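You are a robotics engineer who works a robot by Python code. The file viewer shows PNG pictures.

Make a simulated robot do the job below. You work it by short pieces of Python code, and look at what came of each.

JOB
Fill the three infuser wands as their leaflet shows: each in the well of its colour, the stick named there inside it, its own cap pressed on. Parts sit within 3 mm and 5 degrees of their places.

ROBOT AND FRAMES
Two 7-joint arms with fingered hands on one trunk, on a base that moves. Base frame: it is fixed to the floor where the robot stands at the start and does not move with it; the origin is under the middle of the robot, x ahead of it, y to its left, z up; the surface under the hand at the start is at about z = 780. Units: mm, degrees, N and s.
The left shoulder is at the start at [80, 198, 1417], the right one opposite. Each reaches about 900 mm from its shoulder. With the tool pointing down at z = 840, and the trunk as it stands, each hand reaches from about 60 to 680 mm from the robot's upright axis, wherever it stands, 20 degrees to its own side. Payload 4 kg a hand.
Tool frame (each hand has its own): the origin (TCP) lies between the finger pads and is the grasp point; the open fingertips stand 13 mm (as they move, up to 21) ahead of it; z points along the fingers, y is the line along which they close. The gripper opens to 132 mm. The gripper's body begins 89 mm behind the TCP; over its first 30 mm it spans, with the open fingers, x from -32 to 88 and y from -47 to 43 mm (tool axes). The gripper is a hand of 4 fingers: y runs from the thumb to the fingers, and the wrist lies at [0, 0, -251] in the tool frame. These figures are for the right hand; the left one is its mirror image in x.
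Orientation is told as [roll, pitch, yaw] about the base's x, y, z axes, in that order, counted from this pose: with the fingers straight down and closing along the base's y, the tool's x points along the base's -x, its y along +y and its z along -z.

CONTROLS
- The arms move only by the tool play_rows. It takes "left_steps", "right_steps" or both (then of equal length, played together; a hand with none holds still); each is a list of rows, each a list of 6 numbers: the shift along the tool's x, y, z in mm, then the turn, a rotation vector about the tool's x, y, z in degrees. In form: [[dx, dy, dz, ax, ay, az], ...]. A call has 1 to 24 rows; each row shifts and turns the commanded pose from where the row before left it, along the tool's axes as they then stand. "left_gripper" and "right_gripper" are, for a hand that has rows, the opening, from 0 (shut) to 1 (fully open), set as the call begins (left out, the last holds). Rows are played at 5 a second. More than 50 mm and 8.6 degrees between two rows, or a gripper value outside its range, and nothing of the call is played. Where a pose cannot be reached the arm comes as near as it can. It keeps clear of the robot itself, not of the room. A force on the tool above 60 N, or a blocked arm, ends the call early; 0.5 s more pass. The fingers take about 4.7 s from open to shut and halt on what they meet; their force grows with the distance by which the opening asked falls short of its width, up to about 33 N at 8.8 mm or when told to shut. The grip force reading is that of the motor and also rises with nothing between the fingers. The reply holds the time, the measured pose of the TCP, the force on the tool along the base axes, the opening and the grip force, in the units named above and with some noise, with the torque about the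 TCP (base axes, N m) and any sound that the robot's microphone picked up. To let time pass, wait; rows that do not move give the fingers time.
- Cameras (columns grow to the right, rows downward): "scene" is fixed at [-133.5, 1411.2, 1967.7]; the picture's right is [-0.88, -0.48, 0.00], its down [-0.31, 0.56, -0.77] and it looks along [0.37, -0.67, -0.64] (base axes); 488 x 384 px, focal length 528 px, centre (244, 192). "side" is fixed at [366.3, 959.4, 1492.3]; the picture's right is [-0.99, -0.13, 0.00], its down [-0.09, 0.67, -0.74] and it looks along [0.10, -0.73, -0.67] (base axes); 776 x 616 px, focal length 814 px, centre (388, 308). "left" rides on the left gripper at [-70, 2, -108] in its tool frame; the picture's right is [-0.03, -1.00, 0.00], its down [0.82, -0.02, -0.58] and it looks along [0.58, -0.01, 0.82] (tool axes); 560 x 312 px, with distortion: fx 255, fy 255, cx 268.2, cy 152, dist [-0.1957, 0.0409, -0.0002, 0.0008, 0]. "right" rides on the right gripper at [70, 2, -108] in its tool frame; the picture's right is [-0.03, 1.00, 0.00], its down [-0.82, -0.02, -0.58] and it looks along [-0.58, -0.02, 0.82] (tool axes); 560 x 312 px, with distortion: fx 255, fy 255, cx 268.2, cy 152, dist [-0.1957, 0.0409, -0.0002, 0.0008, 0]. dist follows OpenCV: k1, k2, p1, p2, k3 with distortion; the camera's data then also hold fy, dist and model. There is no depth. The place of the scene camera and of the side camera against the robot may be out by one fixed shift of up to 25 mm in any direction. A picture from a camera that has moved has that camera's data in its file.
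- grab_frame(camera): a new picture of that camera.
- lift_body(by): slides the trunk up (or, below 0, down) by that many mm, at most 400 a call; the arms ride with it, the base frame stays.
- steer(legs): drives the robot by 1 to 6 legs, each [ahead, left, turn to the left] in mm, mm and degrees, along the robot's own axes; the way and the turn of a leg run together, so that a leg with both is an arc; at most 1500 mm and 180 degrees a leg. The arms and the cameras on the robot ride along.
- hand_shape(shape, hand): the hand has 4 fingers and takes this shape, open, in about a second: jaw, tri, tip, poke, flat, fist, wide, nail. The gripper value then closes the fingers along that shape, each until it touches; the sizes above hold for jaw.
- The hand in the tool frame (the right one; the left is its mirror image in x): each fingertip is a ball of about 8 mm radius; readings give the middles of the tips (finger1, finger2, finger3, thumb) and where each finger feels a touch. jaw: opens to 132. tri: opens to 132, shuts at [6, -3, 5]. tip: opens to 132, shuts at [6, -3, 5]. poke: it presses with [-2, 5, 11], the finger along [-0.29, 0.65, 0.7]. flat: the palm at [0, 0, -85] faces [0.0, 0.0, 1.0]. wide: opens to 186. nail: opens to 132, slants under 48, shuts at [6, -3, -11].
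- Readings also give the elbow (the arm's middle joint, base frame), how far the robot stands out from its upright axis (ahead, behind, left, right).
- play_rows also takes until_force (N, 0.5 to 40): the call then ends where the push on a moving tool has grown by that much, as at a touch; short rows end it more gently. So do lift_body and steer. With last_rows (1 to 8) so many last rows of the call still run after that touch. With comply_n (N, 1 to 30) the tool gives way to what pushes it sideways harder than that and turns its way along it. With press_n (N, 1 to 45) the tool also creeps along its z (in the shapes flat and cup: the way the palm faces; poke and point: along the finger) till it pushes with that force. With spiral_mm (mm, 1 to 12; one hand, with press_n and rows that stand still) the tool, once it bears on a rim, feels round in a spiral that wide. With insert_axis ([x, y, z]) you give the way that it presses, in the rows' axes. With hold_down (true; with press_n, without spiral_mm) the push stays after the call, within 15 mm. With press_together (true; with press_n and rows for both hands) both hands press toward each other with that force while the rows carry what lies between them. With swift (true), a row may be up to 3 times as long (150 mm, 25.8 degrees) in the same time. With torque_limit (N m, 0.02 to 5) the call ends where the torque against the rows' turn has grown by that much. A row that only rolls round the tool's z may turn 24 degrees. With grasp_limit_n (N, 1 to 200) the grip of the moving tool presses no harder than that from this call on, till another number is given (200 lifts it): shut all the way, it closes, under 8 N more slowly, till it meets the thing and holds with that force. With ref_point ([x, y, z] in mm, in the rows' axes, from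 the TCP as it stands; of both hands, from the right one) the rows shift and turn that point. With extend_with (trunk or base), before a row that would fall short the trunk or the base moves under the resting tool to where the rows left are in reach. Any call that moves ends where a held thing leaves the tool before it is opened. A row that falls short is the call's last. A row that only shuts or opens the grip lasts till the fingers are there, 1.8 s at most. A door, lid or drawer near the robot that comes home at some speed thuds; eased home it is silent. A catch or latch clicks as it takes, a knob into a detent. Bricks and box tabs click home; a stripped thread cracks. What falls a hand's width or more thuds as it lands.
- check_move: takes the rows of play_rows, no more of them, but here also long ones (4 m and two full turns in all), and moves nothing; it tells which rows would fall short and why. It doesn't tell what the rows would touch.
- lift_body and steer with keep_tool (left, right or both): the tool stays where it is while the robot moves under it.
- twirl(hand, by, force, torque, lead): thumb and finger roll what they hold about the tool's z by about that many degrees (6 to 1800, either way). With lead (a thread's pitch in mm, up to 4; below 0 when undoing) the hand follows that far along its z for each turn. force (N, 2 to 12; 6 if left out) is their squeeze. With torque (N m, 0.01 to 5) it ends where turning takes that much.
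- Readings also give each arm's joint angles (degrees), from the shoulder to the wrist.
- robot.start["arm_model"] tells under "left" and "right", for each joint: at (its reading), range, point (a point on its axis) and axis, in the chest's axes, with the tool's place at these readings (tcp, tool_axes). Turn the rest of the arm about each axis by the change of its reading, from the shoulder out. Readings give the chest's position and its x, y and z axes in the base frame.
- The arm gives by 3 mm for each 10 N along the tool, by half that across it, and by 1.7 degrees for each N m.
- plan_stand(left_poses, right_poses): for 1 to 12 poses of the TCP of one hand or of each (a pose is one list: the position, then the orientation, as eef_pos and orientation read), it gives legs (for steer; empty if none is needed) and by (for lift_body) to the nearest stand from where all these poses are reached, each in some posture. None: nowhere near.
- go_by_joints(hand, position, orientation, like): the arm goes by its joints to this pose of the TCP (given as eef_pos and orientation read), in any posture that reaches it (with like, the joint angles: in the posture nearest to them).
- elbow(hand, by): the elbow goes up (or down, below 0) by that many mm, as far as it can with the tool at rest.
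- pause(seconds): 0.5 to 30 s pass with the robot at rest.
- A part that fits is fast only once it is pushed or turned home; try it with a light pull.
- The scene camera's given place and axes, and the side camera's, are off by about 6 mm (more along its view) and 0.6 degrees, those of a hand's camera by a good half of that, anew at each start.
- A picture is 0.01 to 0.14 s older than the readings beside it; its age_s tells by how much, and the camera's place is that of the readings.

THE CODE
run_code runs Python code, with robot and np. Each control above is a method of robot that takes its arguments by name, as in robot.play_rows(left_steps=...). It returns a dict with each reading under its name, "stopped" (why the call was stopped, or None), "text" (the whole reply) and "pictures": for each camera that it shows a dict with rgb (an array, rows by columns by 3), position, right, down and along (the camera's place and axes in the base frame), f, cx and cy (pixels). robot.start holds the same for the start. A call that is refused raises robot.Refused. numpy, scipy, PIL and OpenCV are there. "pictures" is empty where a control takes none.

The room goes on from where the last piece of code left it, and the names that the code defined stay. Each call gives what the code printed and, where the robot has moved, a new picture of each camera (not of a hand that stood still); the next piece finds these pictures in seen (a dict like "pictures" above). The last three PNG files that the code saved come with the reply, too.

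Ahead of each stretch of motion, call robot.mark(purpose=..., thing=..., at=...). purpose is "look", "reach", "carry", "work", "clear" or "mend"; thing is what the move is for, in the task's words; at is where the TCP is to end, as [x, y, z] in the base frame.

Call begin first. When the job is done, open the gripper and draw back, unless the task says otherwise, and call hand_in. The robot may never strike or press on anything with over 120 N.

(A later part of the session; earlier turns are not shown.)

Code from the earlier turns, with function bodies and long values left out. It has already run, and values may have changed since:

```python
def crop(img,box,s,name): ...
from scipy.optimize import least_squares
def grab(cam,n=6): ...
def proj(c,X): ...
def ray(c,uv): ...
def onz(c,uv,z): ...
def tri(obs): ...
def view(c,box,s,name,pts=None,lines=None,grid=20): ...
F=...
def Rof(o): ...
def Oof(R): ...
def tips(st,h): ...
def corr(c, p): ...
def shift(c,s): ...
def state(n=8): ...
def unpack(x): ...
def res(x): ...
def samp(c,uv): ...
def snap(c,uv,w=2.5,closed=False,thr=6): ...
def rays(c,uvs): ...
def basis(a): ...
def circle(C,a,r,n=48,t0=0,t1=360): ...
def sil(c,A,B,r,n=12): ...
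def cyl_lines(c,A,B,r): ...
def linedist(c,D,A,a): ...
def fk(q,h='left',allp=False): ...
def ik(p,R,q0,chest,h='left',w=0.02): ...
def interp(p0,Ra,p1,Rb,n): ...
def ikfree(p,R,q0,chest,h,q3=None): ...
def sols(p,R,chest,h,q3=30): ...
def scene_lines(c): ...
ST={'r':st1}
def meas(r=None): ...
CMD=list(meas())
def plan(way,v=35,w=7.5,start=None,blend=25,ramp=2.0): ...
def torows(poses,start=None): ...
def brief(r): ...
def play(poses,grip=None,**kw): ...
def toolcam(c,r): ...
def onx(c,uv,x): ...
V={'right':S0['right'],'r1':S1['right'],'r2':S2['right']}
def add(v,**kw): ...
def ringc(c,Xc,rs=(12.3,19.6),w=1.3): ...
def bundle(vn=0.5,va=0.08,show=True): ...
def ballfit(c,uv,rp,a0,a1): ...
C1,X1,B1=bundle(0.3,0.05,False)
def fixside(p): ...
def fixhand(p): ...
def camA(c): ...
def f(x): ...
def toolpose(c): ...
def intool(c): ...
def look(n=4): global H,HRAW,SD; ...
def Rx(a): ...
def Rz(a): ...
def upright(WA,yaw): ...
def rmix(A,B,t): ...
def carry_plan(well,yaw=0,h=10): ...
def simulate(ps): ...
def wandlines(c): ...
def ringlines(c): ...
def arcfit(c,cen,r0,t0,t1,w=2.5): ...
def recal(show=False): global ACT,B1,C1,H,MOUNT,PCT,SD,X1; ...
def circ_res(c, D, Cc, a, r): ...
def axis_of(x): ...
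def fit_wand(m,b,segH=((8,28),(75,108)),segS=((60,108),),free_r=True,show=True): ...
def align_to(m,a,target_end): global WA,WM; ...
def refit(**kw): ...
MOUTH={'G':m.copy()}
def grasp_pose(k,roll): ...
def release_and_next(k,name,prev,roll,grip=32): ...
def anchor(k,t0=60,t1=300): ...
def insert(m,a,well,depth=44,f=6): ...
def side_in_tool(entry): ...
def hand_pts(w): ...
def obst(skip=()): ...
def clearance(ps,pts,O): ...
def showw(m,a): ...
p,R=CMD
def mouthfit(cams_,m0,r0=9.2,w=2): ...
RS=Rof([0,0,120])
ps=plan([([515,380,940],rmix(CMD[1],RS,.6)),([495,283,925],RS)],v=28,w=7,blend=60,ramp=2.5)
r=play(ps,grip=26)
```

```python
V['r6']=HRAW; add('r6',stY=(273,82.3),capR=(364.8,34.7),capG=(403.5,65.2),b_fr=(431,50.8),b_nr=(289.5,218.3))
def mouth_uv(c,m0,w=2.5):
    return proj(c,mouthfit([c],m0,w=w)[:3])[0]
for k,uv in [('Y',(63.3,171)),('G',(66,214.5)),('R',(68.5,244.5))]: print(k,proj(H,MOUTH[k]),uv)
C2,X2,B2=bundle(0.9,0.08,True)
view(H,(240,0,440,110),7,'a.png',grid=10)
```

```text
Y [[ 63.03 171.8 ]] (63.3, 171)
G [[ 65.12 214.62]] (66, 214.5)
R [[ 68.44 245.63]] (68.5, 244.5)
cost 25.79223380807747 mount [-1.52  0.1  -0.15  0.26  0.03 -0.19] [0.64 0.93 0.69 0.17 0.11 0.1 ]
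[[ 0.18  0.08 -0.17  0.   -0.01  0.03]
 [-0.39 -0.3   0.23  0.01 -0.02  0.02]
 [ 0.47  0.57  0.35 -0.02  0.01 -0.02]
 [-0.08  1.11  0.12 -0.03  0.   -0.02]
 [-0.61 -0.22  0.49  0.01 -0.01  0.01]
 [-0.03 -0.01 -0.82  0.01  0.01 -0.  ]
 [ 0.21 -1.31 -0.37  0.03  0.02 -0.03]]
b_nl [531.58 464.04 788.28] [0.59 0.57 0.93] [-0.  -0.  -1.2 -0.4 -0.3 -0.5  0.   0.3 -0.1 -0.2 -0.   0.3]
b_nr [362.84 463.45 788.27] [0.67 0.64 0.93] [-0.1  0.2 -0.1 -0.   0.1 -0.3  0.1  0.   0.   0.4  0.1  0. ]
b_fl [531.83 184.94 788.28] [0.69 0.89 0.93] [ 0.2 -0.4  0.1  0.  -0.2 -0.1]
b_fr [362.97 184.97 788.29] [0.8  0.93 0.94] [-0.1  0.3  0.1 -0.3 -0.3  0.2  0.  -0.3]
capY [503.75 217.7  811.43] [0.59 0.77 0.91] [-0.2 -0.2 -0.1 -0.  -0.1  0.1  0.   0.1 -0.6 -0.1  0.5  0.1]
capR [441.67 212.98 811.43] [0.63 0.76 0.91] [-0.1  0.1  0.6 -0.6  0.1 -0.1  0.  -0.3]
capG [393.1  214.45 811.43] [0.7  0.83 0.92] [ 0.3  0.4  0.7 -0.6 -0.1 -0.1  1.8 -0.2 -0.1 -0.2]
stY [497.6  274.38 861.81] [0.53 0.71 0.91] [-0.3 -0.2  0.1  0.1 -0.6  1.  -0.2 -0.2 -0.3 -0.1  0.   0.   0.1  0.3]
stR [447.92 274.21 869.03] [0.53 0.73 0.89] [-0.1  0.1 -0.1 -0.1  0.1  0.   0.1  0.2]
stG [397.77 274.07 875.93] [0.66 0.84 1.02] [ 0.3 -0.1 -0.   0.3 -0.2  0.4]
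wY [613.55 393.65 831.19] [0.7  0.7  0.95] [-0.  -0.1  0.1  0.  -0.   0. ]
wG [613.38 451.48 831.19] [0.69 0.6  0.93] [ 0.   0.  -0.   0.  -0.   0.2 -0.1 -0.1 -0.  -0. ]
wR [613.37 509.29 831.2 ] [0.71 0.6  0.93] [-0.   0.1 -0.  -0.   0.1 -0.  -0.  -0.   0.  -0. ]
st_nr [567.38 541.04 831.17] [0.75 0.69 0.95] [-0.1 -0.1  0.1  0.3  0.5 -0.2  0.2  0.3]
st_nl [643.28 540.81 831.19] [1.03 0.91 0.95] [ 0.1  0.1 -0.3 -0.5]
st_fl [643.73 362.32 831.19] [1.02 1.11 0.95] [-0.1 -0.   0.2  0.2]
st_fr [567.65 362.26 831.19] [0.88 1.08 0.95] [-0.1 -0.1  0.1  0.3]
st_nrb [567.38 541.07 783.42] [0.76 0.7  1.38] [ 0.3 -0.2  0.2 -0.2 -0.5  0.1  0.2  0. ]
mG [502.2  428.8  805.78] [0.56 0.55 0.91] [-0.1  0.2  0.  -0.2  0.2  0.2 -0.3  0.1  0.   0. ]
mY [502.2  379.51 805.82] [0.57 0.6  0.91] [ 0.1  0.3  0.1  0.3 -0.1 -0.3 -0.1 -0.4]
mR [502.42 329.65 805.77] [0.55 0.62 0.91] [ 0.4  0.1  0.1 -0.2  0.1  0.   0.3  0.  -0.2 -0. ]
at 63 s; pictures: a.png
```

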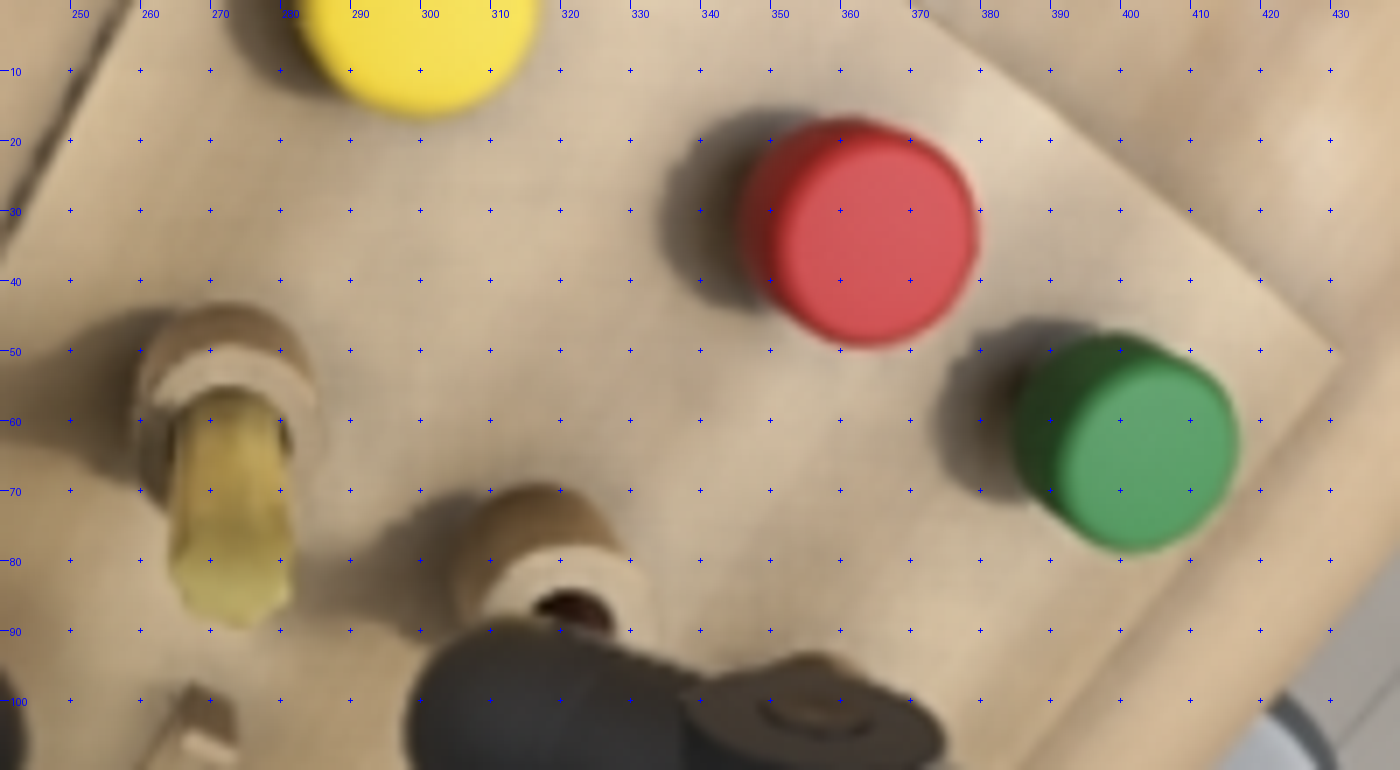

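```python
p_,R_=toolpose(fixhand(HRAW))
C1,X1,B1=C2,X2,B2; MOUNT=B1[18:24].copy(); H=fixhand(HRAW); SD=fixside(SD); ACT=R_.T@camA(H); PCT=R_.T@(H['position']-p_); print(PCT)
def balldir(c,P0,a0,a1):
    u=np.array(P0)-c['position']; D=np.linalg.norm(u); u/=D; ang=8/D
    for it in range(3):
        e1=c['right']-u*(u@c['right']); e1/=np.linalg.norm(e1); e2=np.cross(u,e1)
        t=np.radians(np.linspace(a0,a1,30))
        P=c['position']+100*(u+ang*(np.cos(t)[:,None]*e1+np.sin(t)[:,None]*e2))
        Dr=rays(c,snap(c,proj(c,P),3 if it==0 else 1.5))
        x=least_squares(lambda x:100*(np.hypot(Dr@e1-x[0],Dr@e2-x[1])-ang),[0,0],loss='soft_l1',f_scale=.1).x
        u=u+x[0]*e1+x[1]*e2; u/=np.linalg.norm(u)
    return proj(c,c['position']+100*u)[0]
obs=[]
for v,w in [('r6',25.6),('r2',33.7),('r5',30.2),('right',131.9)]:
    tc=intool(fixhand(V[v])); t=w/2+8
    for P0,(a0,a1) in [([18,t,5.2],(130,260)),([18,-t,5.2],(-80,50)),([-18,t,5.2],(130,260)),([-18,-t,5.2],(-80,50))]:
        if w>100: a0,a1=(170,280) if P0[1]>0 else (-100,10)
        uv=balldir(tc,P0,a0,a1); obs.append((P0,uv)); print(v,uv,onz(tc,uv,5.2))
def f(x):
    d=dict(tc); d['position']=x; return (proj(d,[o[0] for o in obs])-[o[1] for o in obs]).ravel()
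s=least_squares(f,PCT,loss='soft_l1'); print(s.x); PCT=s.x
def anchor_pts(pairs,sig=1.2):
    p0=H['position'].copy()
    def f(d):
        H['position']=p0+d; return np.r_[(proj(H,[a for a,b in pairs])-[b for a,b in pairs]).ravel()/.4,d/sig]
    d=least_squares(f,np.zeros(3)).x; H['position']=p0+d; CMD[:]=toolpose(H); print('anchor',d)
anchor_pts([(X1[k],F[k]['r6']) for k in ('stY','capR','capG','b_fr','b_nr')]); print(CMD[0])
for k in 'RGY': MOUTH[k]=mouthfit([SD],X1['w'+k]+[0,0,75.7])[:3]; print(k,MOUTH[k],mouthfit([SD,H],MOUTH[k]))
PIN=np.array([18,0,5.2])
pg=X1['stY']-[0,0,8]-RS@PIN
ps=plan([(pg+[0,0,22],RS),(pg,RS)],v=14,w=4,blend=10); print(len(ps),clearance(ps,hand_pts(22),obst()))
```

```text
[  70.12   -0.37 -108.64]
r6 [314.33 104.55] [18.2  20.73  5.2 ]
r6 [227.36 106.17] [ 18.21 -21.76   5.2 ]
r6 [309.96 164.36] [-18.61  21.12   5.2 ]
r6 [234.97 166.35] [-19.17 -21.53   5.2 ]
r2 [321.85 104.92] [17.99 24.46  5.2 ]
r2 [219.11 106.62] [ 18.11 -25.88   5.2 ]
r2 [315.82 164.56] [-18.84  24.49   5.2 ]
r2 [227.88 166.12] [-18.94 -25.59   5.2 ]
r5 [319.52 104.75] [18.09 23.3   5.2 ]
r5 [225.58 107.62] [ 17.46 -22.72   5.2 ]
r5 [314.09 164.82] [-19.    23.51   5.2 ]
r5 [231.26 166.28] [-19.08 -23.66   5.2 ]
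right [414.65 105.62] [18.13 73.91  5.2 ]
right [128.72 111.15] [ 17.97 -74.77   5.2 ]
right [397.49 162.94] [-19.05  74.07   5.2 ]
right [147.94 166.96] [-19.04 -74.6    5.2 ]
[  69.81   -0.04 -107.47]
anchor [ 0.49 -1.43 -0.49]
[494.95 282.67 925.43]
R [613.99 509.58 906.9 ] [614.64 508.62 905.62   9.18]
G [614.31 451.03 906.89] [614.69 450.23 905.97   9.3 ]
Y [614.6  393.12 906.89] [614.41 393.32 907.07   9.25]
7 {'stY': (4.8, 6), 'hY': (30.6, 6), 'wY': (89.5, 6), 'stR': (-0.4, 6), 'hR': (34.0, 6), 'wR': (179.2, 6), 'stG': (31.8, 6), 'hG': (61.6, 6), 'wG': (130.0, 6), 'board': (59.0, 6)}
at 63 s; pictures: none, as the robot has not moved
```

```python
for yaw in (80,90,95,100,105,110):
    Rt=Rof([0,0,yaw]); pg=X1['stY']-[0,0,7.5]-Rt@PIN
    c_=clearance([(pg+[0,0,22],Rt),(pg,Rt)],hand_pts(20),obst()); print(yaw,c_['stR'],c_['stY'])
for k in 'RG':
  for yaw in (90,100,110):
    Rt=Rof([0,0,yaw]); pg=X1['st'+k]-[0,0,7.5]-Rt@PIN
    c_=clearance([(pg+[0,0,60],Rt),(pg,Rt)],hand_pts(20),obst(['stY'])); print(k,yaw,c_['stR'],c_['stG'])
```

```text
80 (2.7, 1) (3.8, 1)
90 (1.1, 1) (3.8, 1)
95 (1.5, 1) (3.8, 1)
100 (2.6, 1) (3.8, 1)
105 (4.4, 1) (3.8, 1)
110 (6.6, 1) (3.8, 1)
R 90 (3.8, 1) (1.7, 1)
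R 100 (3.8, 1) (3.2, 1)
R 110 (3.8, 1) (7.1, 1)
G 90 (9.4, 1) (3.8, 1)
G 100 (10.4, 1) (3.8, 1)
G 110 (13.1, 1) (3.8, 1)
at 63 s; pictures: none, as the robot has not moved
```

```python
RS=Rof([0,0,110]); pg=X1['stY']-[0,0,7.5]-RS@PIN
ps=plan([(pg+[0,0,22],RS),(pg,RS)],v=14,w=4,blend=10)
robot.mark(purpose='reach',thing='ginger stick',at=pg.round(0).tolist())
r=play(ps,grip=21); look(6)
def pinview(extra=(),box=45):
    p,R=CMD; P=[p+R@PIN]+list(extra)
    view(H,(200,30,345,170),7,'a.png',pts=proj(H,P),grid=10)
    u=proj(SD,P[0])[0].astype(int); view(SD,(u[0]-box,u[1]-box,u[0]+box,u[1]+box+30),9,'b.png',pts=proj(SD,P+list(p+np.array(ST['r']['right_fingertips'])@R.T)),grid=10)
pinview([X1['stY']]); print(proj(H,X1['stY']),CMD[1].T@(X1['stY']-CMD[0]))
```

```text
time_s: 64.9 | eef_pos: [489.8, 292.2, 857.8] | orientation: [0.0, 0.0, 110.1] | wrist_force: [0.6, -0.2, 1.1] | torque: [0.01, -0.02, -0.03] | grip_width: 19.8 | finger_force: 0.1 | fingertips: [[18.4, 18.6, 5.6], [-18.7, 17.3, 4.8], [-17.2, -18.6, 4.9], [18.8, -18.5, 5.0]] | joint angles: [-2.1, -9.8, 48.6, 66.1, 131.4, 132.5, -66.2] | right joints allow a turn about the tool's z of: [250.0, -110.0] | stopped: None
   meas-aim [-1.64  0.91 -1.71] [0.  0.  0.1]
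tool [490.67 291.25 859.43] [  0.1   -0.11 110.11] vs aim [-0.78 -0.04 -0.08] [0.07 0.13 0.11] vs read [ 0.87 -0.95  1.63]
[[269.74 112.48]] [18.22 -0.7  -2.41]
at 65 s; pictures: scene, right, side, a.png, b.png
```

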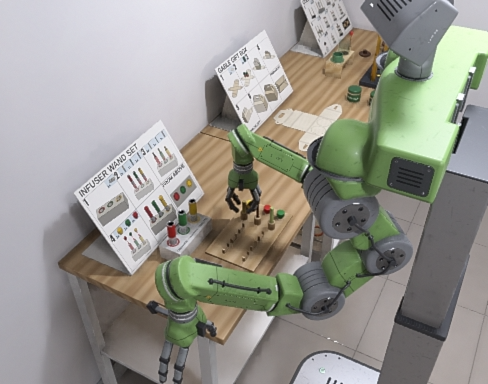

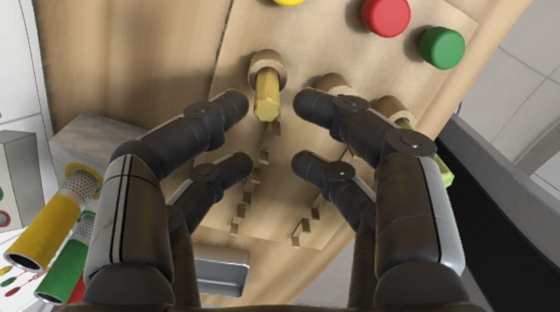

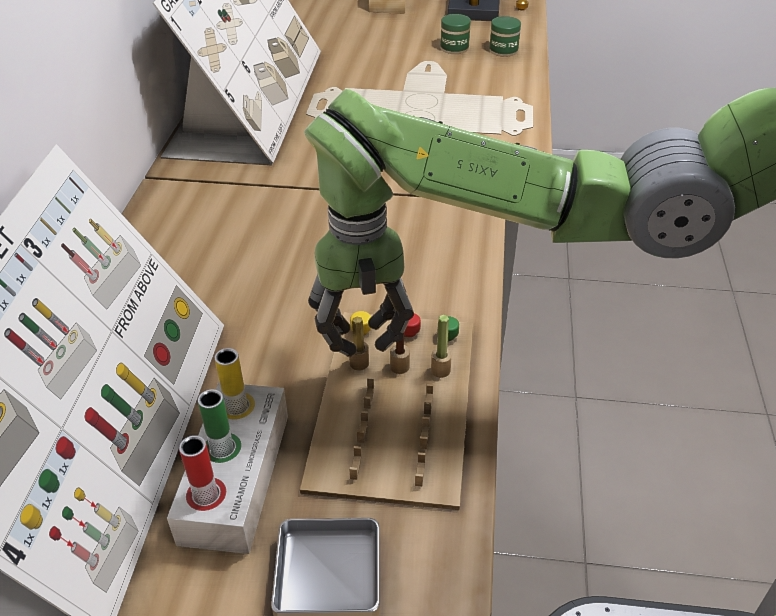

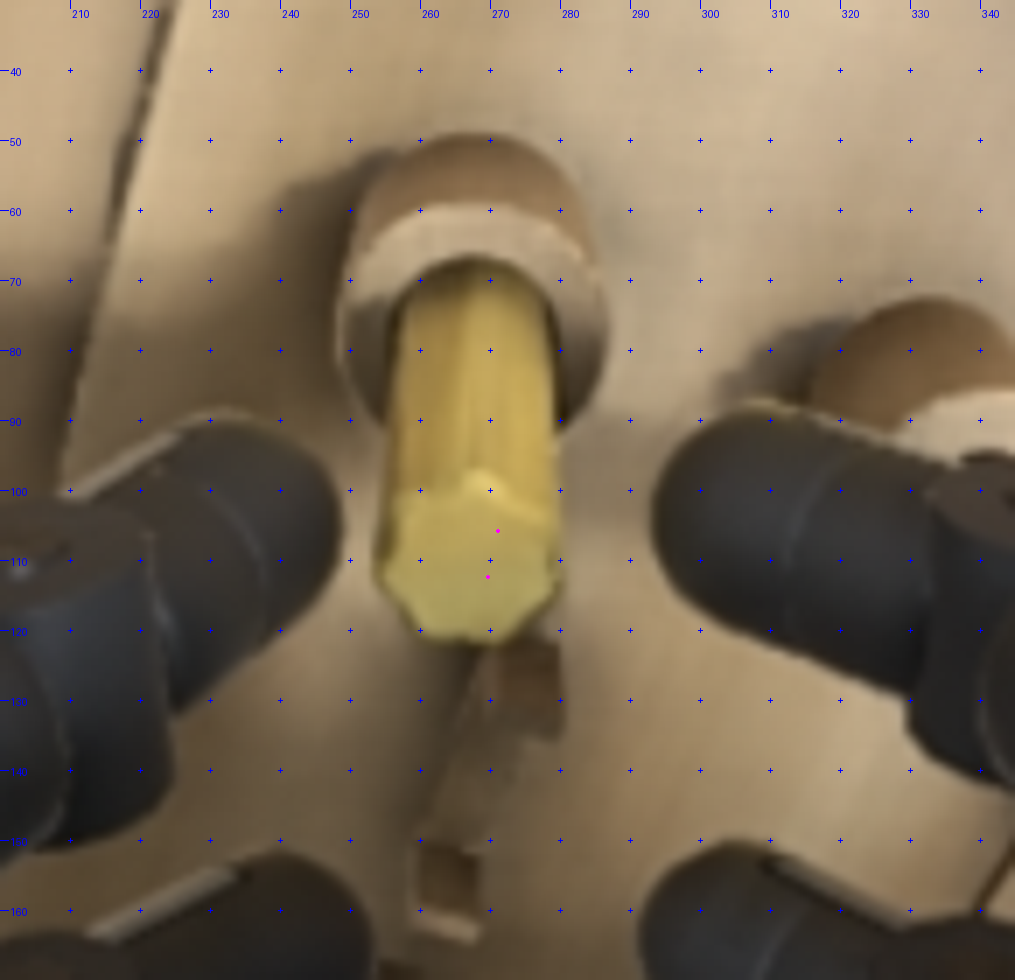

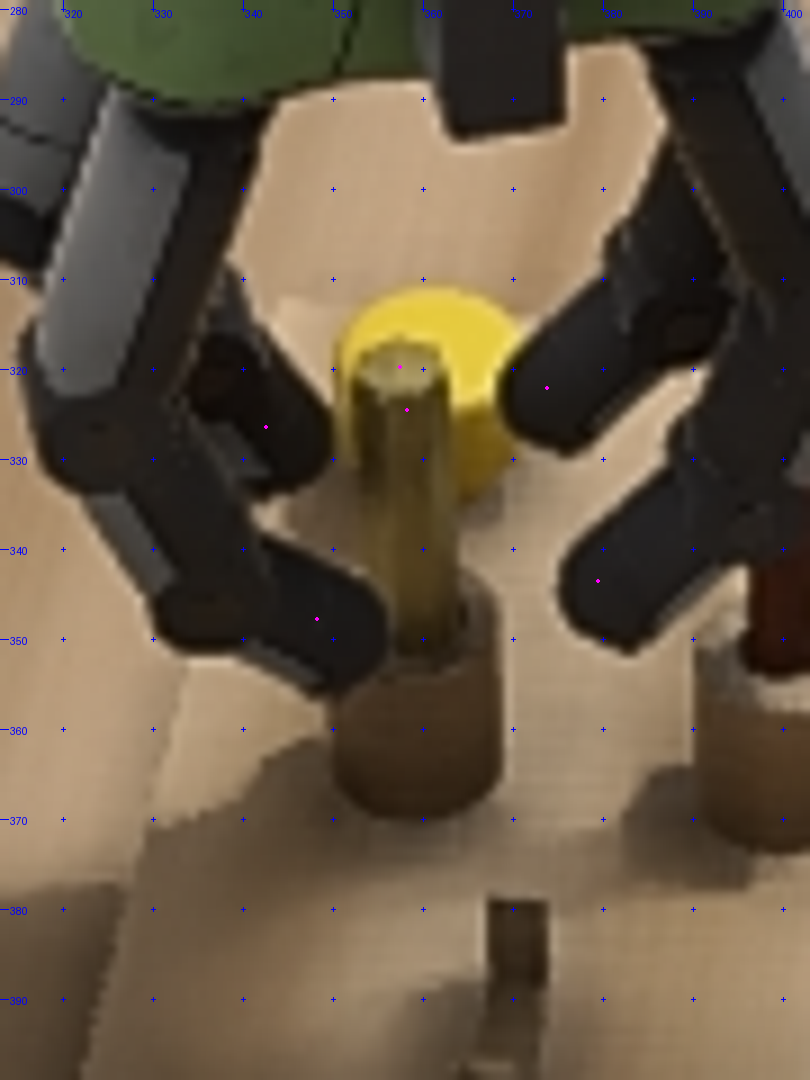

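```python
p,R=CMD
r=play([(p+R@[0.9,-1.7,0],R)]*2,grip=0,grasp_limit_n=8); look(4); pinview()
```

```text
time_s: 65.8 | eef_pos: [492.4, 292.1, 858.6] | orientation: [-0.2, 0.0, 110.2] | wrist_force: [-0.6, 0.2, 1.3] | torque: [0.0, 0.0, 0.0] | grip_width: 1.7 | finger_force: 1.2 | fingertips: [[18.3, 13.6, 6.2], [-17.6, 7.7, 5.6], [-17.7, -8.7, 5.4], [19.2, -12.3, 6.1]] | touch: [[19.0, 6.7, 7.2], -, -, [18.1, -4.4, 7.1]] | joint angles: [-2.0, -9.4, 48.5, 65.8, 131.4, 132.4, -66.3] | right joints allow a turn about the tool's z of: [250.0, -110.0] | stopped: None
   meas-aim [-0.17  1.11 -0.83] [ 0.   -0.32  0.09]
tool [491.72 290.42 859.46] [ -0.05  -0.04 110.15] vs aim [-0.85 -0.57  0.03] [-0.01 -0.16  0.04] vs read [-0.68 -1.68  0.86]
at 66 s; pictures: scene, right, side, a.png, b.png
```

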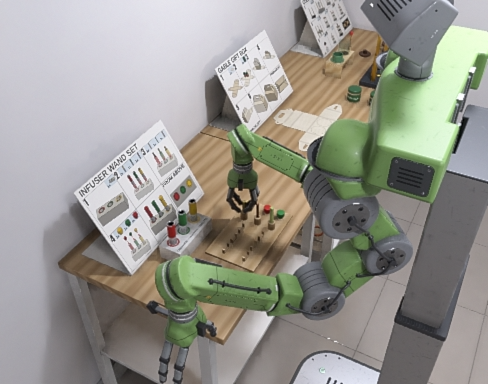

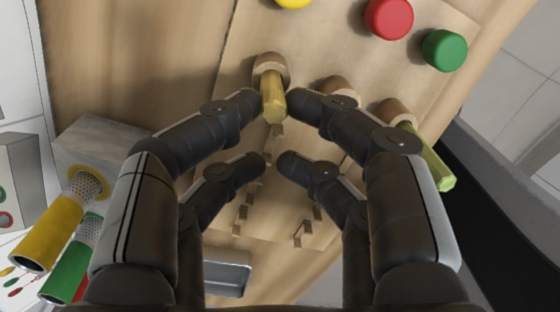

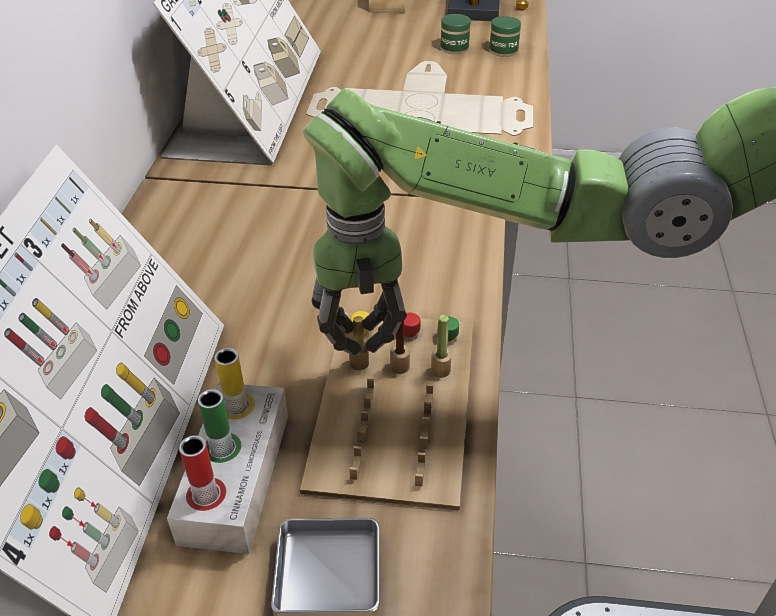

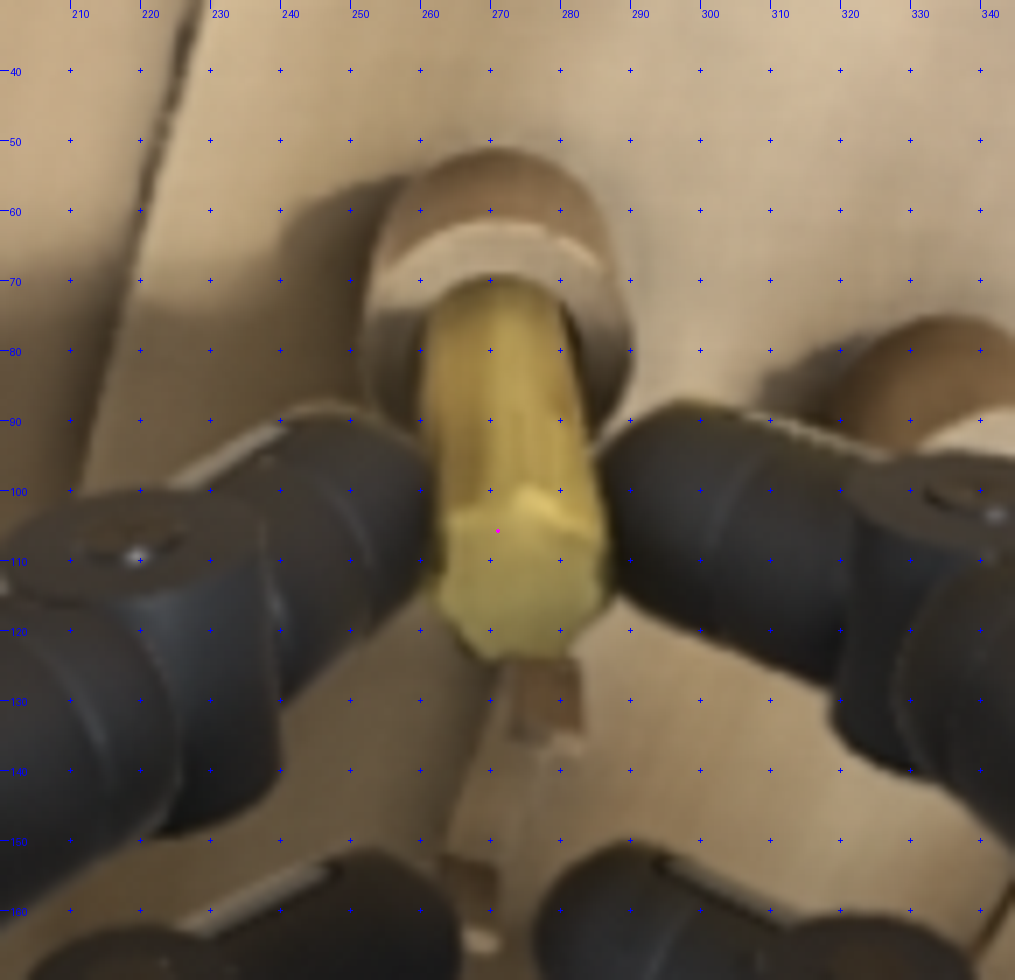

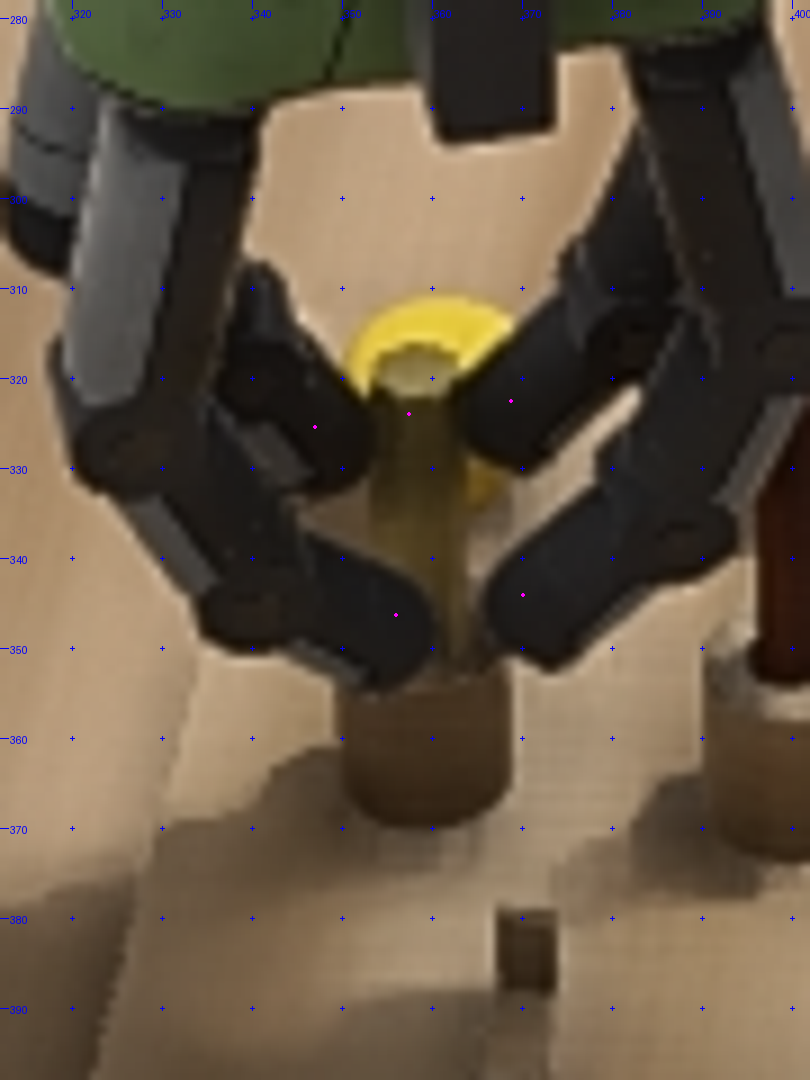

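```python
r=robot.pause(seconds=0.5); ST['r']=r; brief(r); look(4); pinview()
```

```text
time_s: 66.3 | eef_pos: [492.0, 293.6, 857.4] | orientation: [-0.1, 0.0, 110.2] | wrist_force: [-0.1, 0.2, -0.2] | mean force: [0.03, -0.09, 0.45] | torque: [0.0, 0.01, 0.0] | grip_width: 1.5 | finger_force: 7.8 | fingertips: [[18.2, 13.1, 6.7], [-18.3, 4.8, 5.3], [-17.4, -7.0, 4.7], [19.0, -9.8, 6.3]] | touch: [[18.1, 6.4, 5.7], -, -, [18.2, -5.2, 6.6]] | joint angles: [-2.0, -9.4, 48.4, 65.9, 131.5, 132.3, -66.2] | stopped: None
tool [491.79 291.73 858.77] [ -0.14   0.03 110.18] vs aim [ 0.07  1.31 -0.69] [-0.04 -0.11  0.04] vs read [-0.21 -1.87  1.37]
at 66 s; pictures: scene, side, a.png, b.png
```

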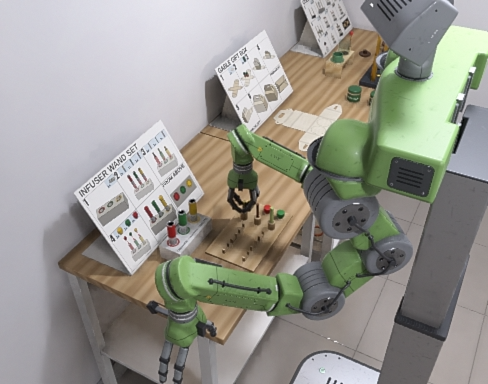

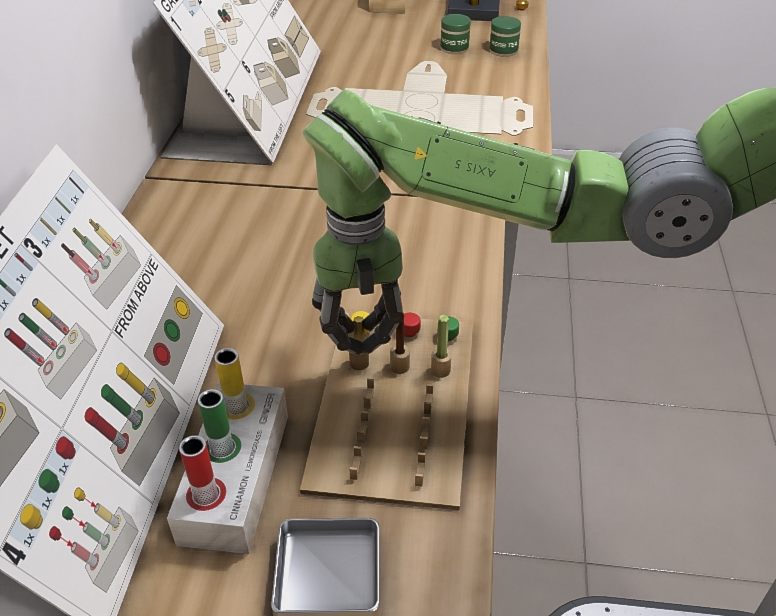

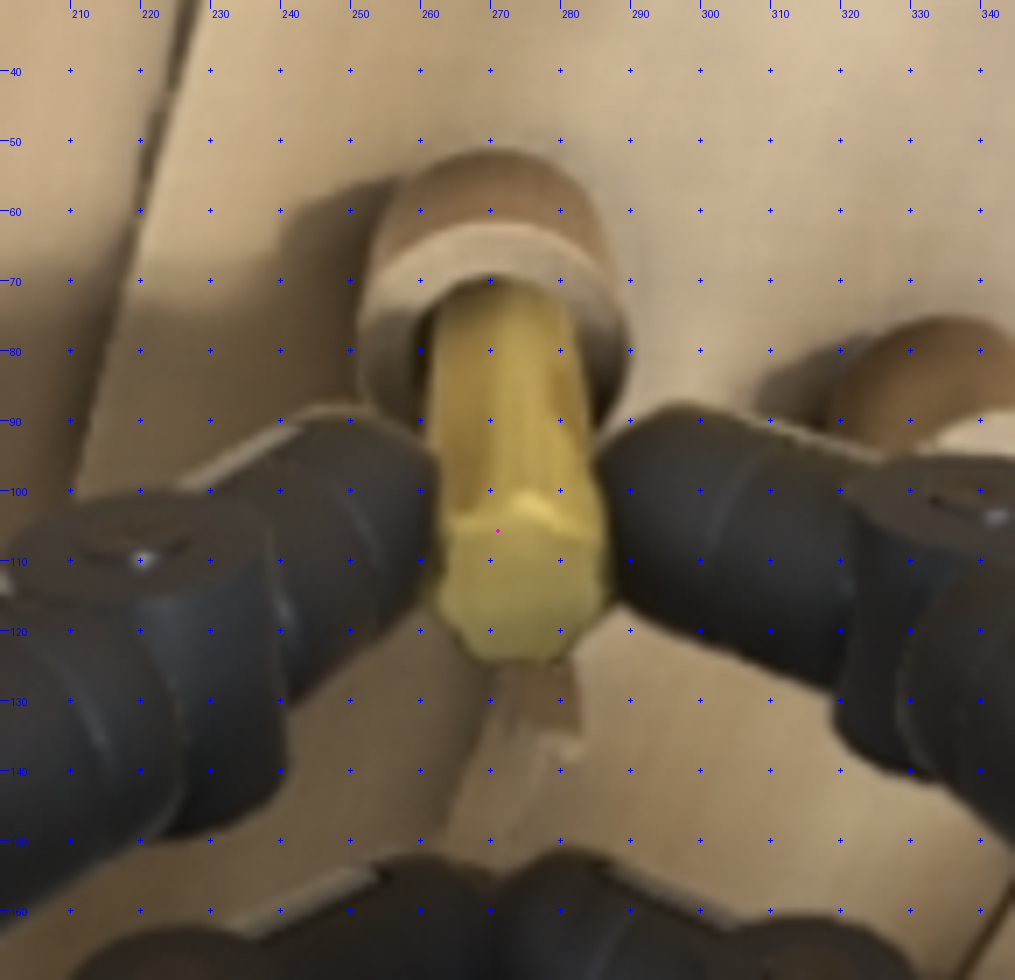

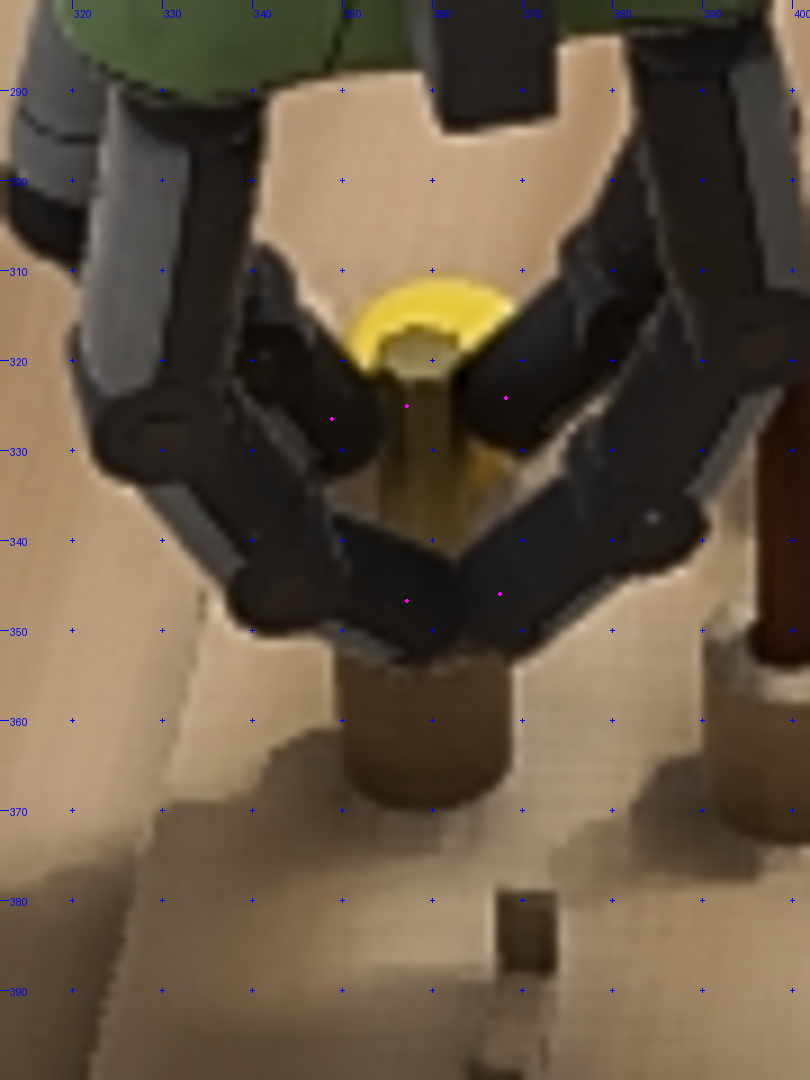

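```python
def stick_carry(k,Rn,h=12):
    p,R=CMD; Ls=X1['st'+k][2]-788.3
    pe=MOUTH[k]+[0,0,h+Ls-7.5]-Rn@(PIN+[0,1,0])
    return plan([(p+[0,0,62],R),(pe+[-45,-40,12],Rn),(pe,Rn)],v=26,w=6,blend=[25,40],ramp=3),Ls
ps,Ls=stick_carry('Y',RS); print(len(ps),Ls)
pts=np.vstack([hand_pts(10),[np.r_[PIN+[0,0,s],6] for s in np.arange(0,Ls-12,4)]])
print(clearance(ps,pts,obst(['stY','hY'])))
ck=robot.check_move(right_steps=torows(ps)); print(ck['text'])
if 'every row' in ck['text']:
    robot.mark(purpose='carry',thing='ginger stick',at=(MOUTH['Y']+[0,0,13]-RS@PIN).round(0).tolist())
    r=play(ps); look(6)
def stickview(k):
    p,R=CMD; t=p+R@(PIN+[0,1,-7.5]); b=t+R[:,2]*Ls
    for c,nm,sc in [(H,'a.png',7),(SD,'b.png',8)]:
        L=cyl_lines(c,t,b,5.5)+[proj(c,circle(MOUTH[k],[0,0,1],9.2))]
        al=np.vstack(L); lo=(al.min(0)-[40,15]).astype(int); hi=(al.max(0)+[40,15]).astype(int)
        view(c,(*lo,*hi),sc,nm,lines=L,grid=10); print(proj(c,[t,b,MOUTH[k]]))
stickview('Y')
```

```text
13 73.51080288403625
{'wY': (7.0, 12), 'stR': (9.9, 0), 'hR': (31.2, 0), 'wR': (95.2, 12), 'stG': (40.2, 0), 'hG': (71.2, 0), 'wG': (45.2, 12), 'board': (2.7, 0)}
every row is in reach
right fingertips at the last pose, as now bent (base frame): [[604.0, 390.0, 983.0], [599.0, 426.0, 984.0], [610.0, 431.0, 984.0], [626.0, 397.0, 983.0]]
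time_s: 69.4 | eef_pos: [609.9, 410.5, 989.5] | orientation: [0.1, 0.0, 110.2] | wrist_force: [0.0, -0.8, -0.7] | torque: [0.0, -0.01, 0.02] | grip_width: 2.1 | finger_force: 7.8 | fingertips: [[18.2, 13.1, 6.7], [-17.9, 5.2, 4.8], [-18.5, -6.3, 4.3], [19.0, -9.8, 6.3]] | touch: [[19.6, 7.0, 6.2], -, -, [18.0, -4.9, 5.8]] | joint angles: [-14.0, 26.8, 43.4, 40.0, 124.3, 142.3, -61.4] | right joints allow a turn about the tool's z of: [250.0, -120.0] | stopped: None
   meas-aim [ 0.51  0.13 -0.6 ] [-0.03  0.09  0.2 ]
tool [609.35 409.9  989.86] [  0.09  -0.05 110.25] vs aim [-0.03 -0.48 -0.23] [0.02 0.1  0.26] vs read [-0.55 -0.6   0.36]
[[273.48 112.74]
 [271.87  66.9 ]
 [271.39  62.96]]
[[213.98 294.84]
 [224.88 348.59]
 [226.3  356.88]]
at 69 s; pictures: scene, right, side, a.png, b.png
```

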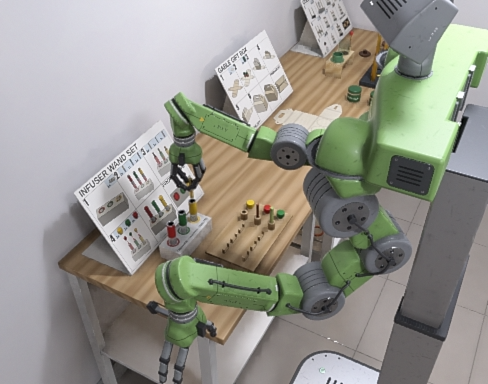

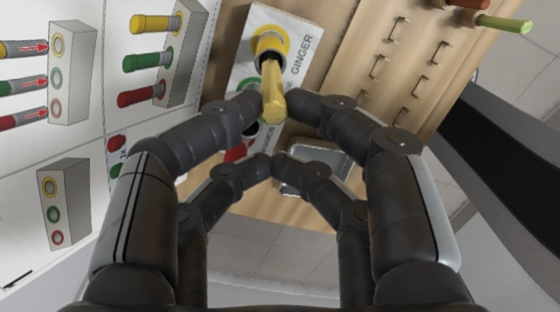

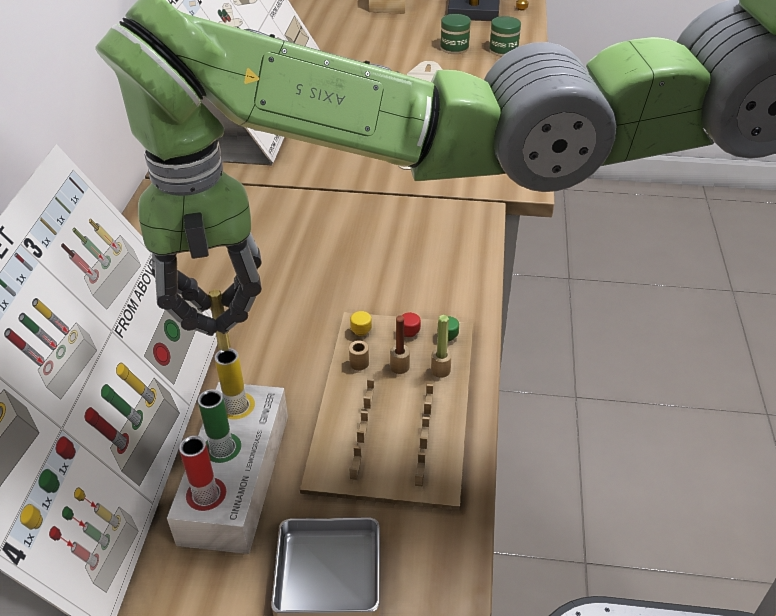

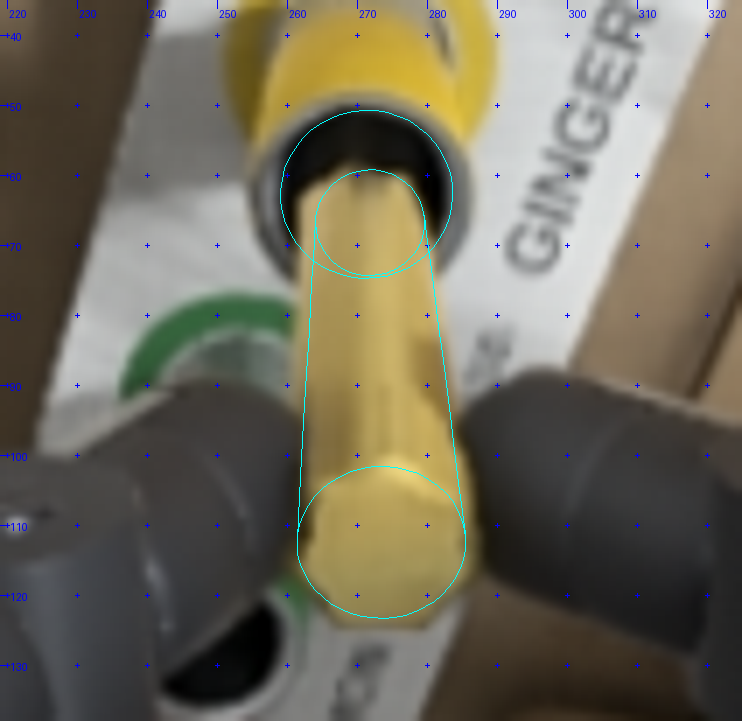

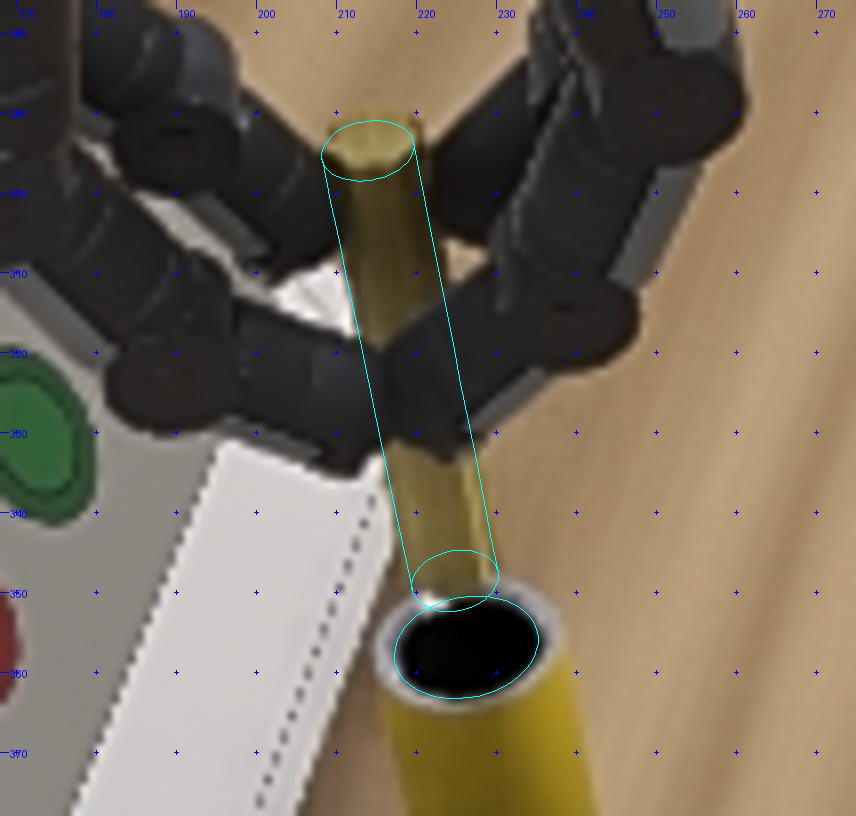

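```python
p,R=CMD
r=play(plan([(p+[-0.4,-0.2,-9],R),(p+[0,-0.2,-65.5],R)],v=5,blend=3,ramp=1),until_force=4); look(4); pinview([MOUTH['Y']])
```

```text
time_s: 72.7 | eef_pos: [609.2, 412.1, 923.2] | orientation: [0.0, 0.0, 110.2] | wrist_force: [-0.5, 0.2, 0.3] | torque: [-0.01, -0.03, -0.01] | grip_width: 2.1 | finger_force: 7.9 | fingertips: [[18.2, 13.1, 6.7], [-17.9, 5.2, 4.8], [-18.5, -6.3, 4.3], [19.0, -9.8, 6.3]] | touch: [[19.3, 7.0, 5.9], -, -, [18.1, -4.5, 5.7]] | joint angles: [-14.1, 27.0, 32.7, 43.9, 133.1, 129.9, -52.6] | right joints allow a turn about the tool's z of: [230.0, -130.0] | stopped: None
   meas-aim [-0.15  2.4  -1.16] [-0.02 -0.1  -0.06]
tool [609.88 410.76 924.45] [  0.02  -0.04 110.16] vs aim [0.53 1.06 0.09] [ 0.01 -0.06 -0.1 ] vs read [ 0.68 -1.34  1.25]
at 73 s; pictures: scene, right, side, a.png, b.png
```

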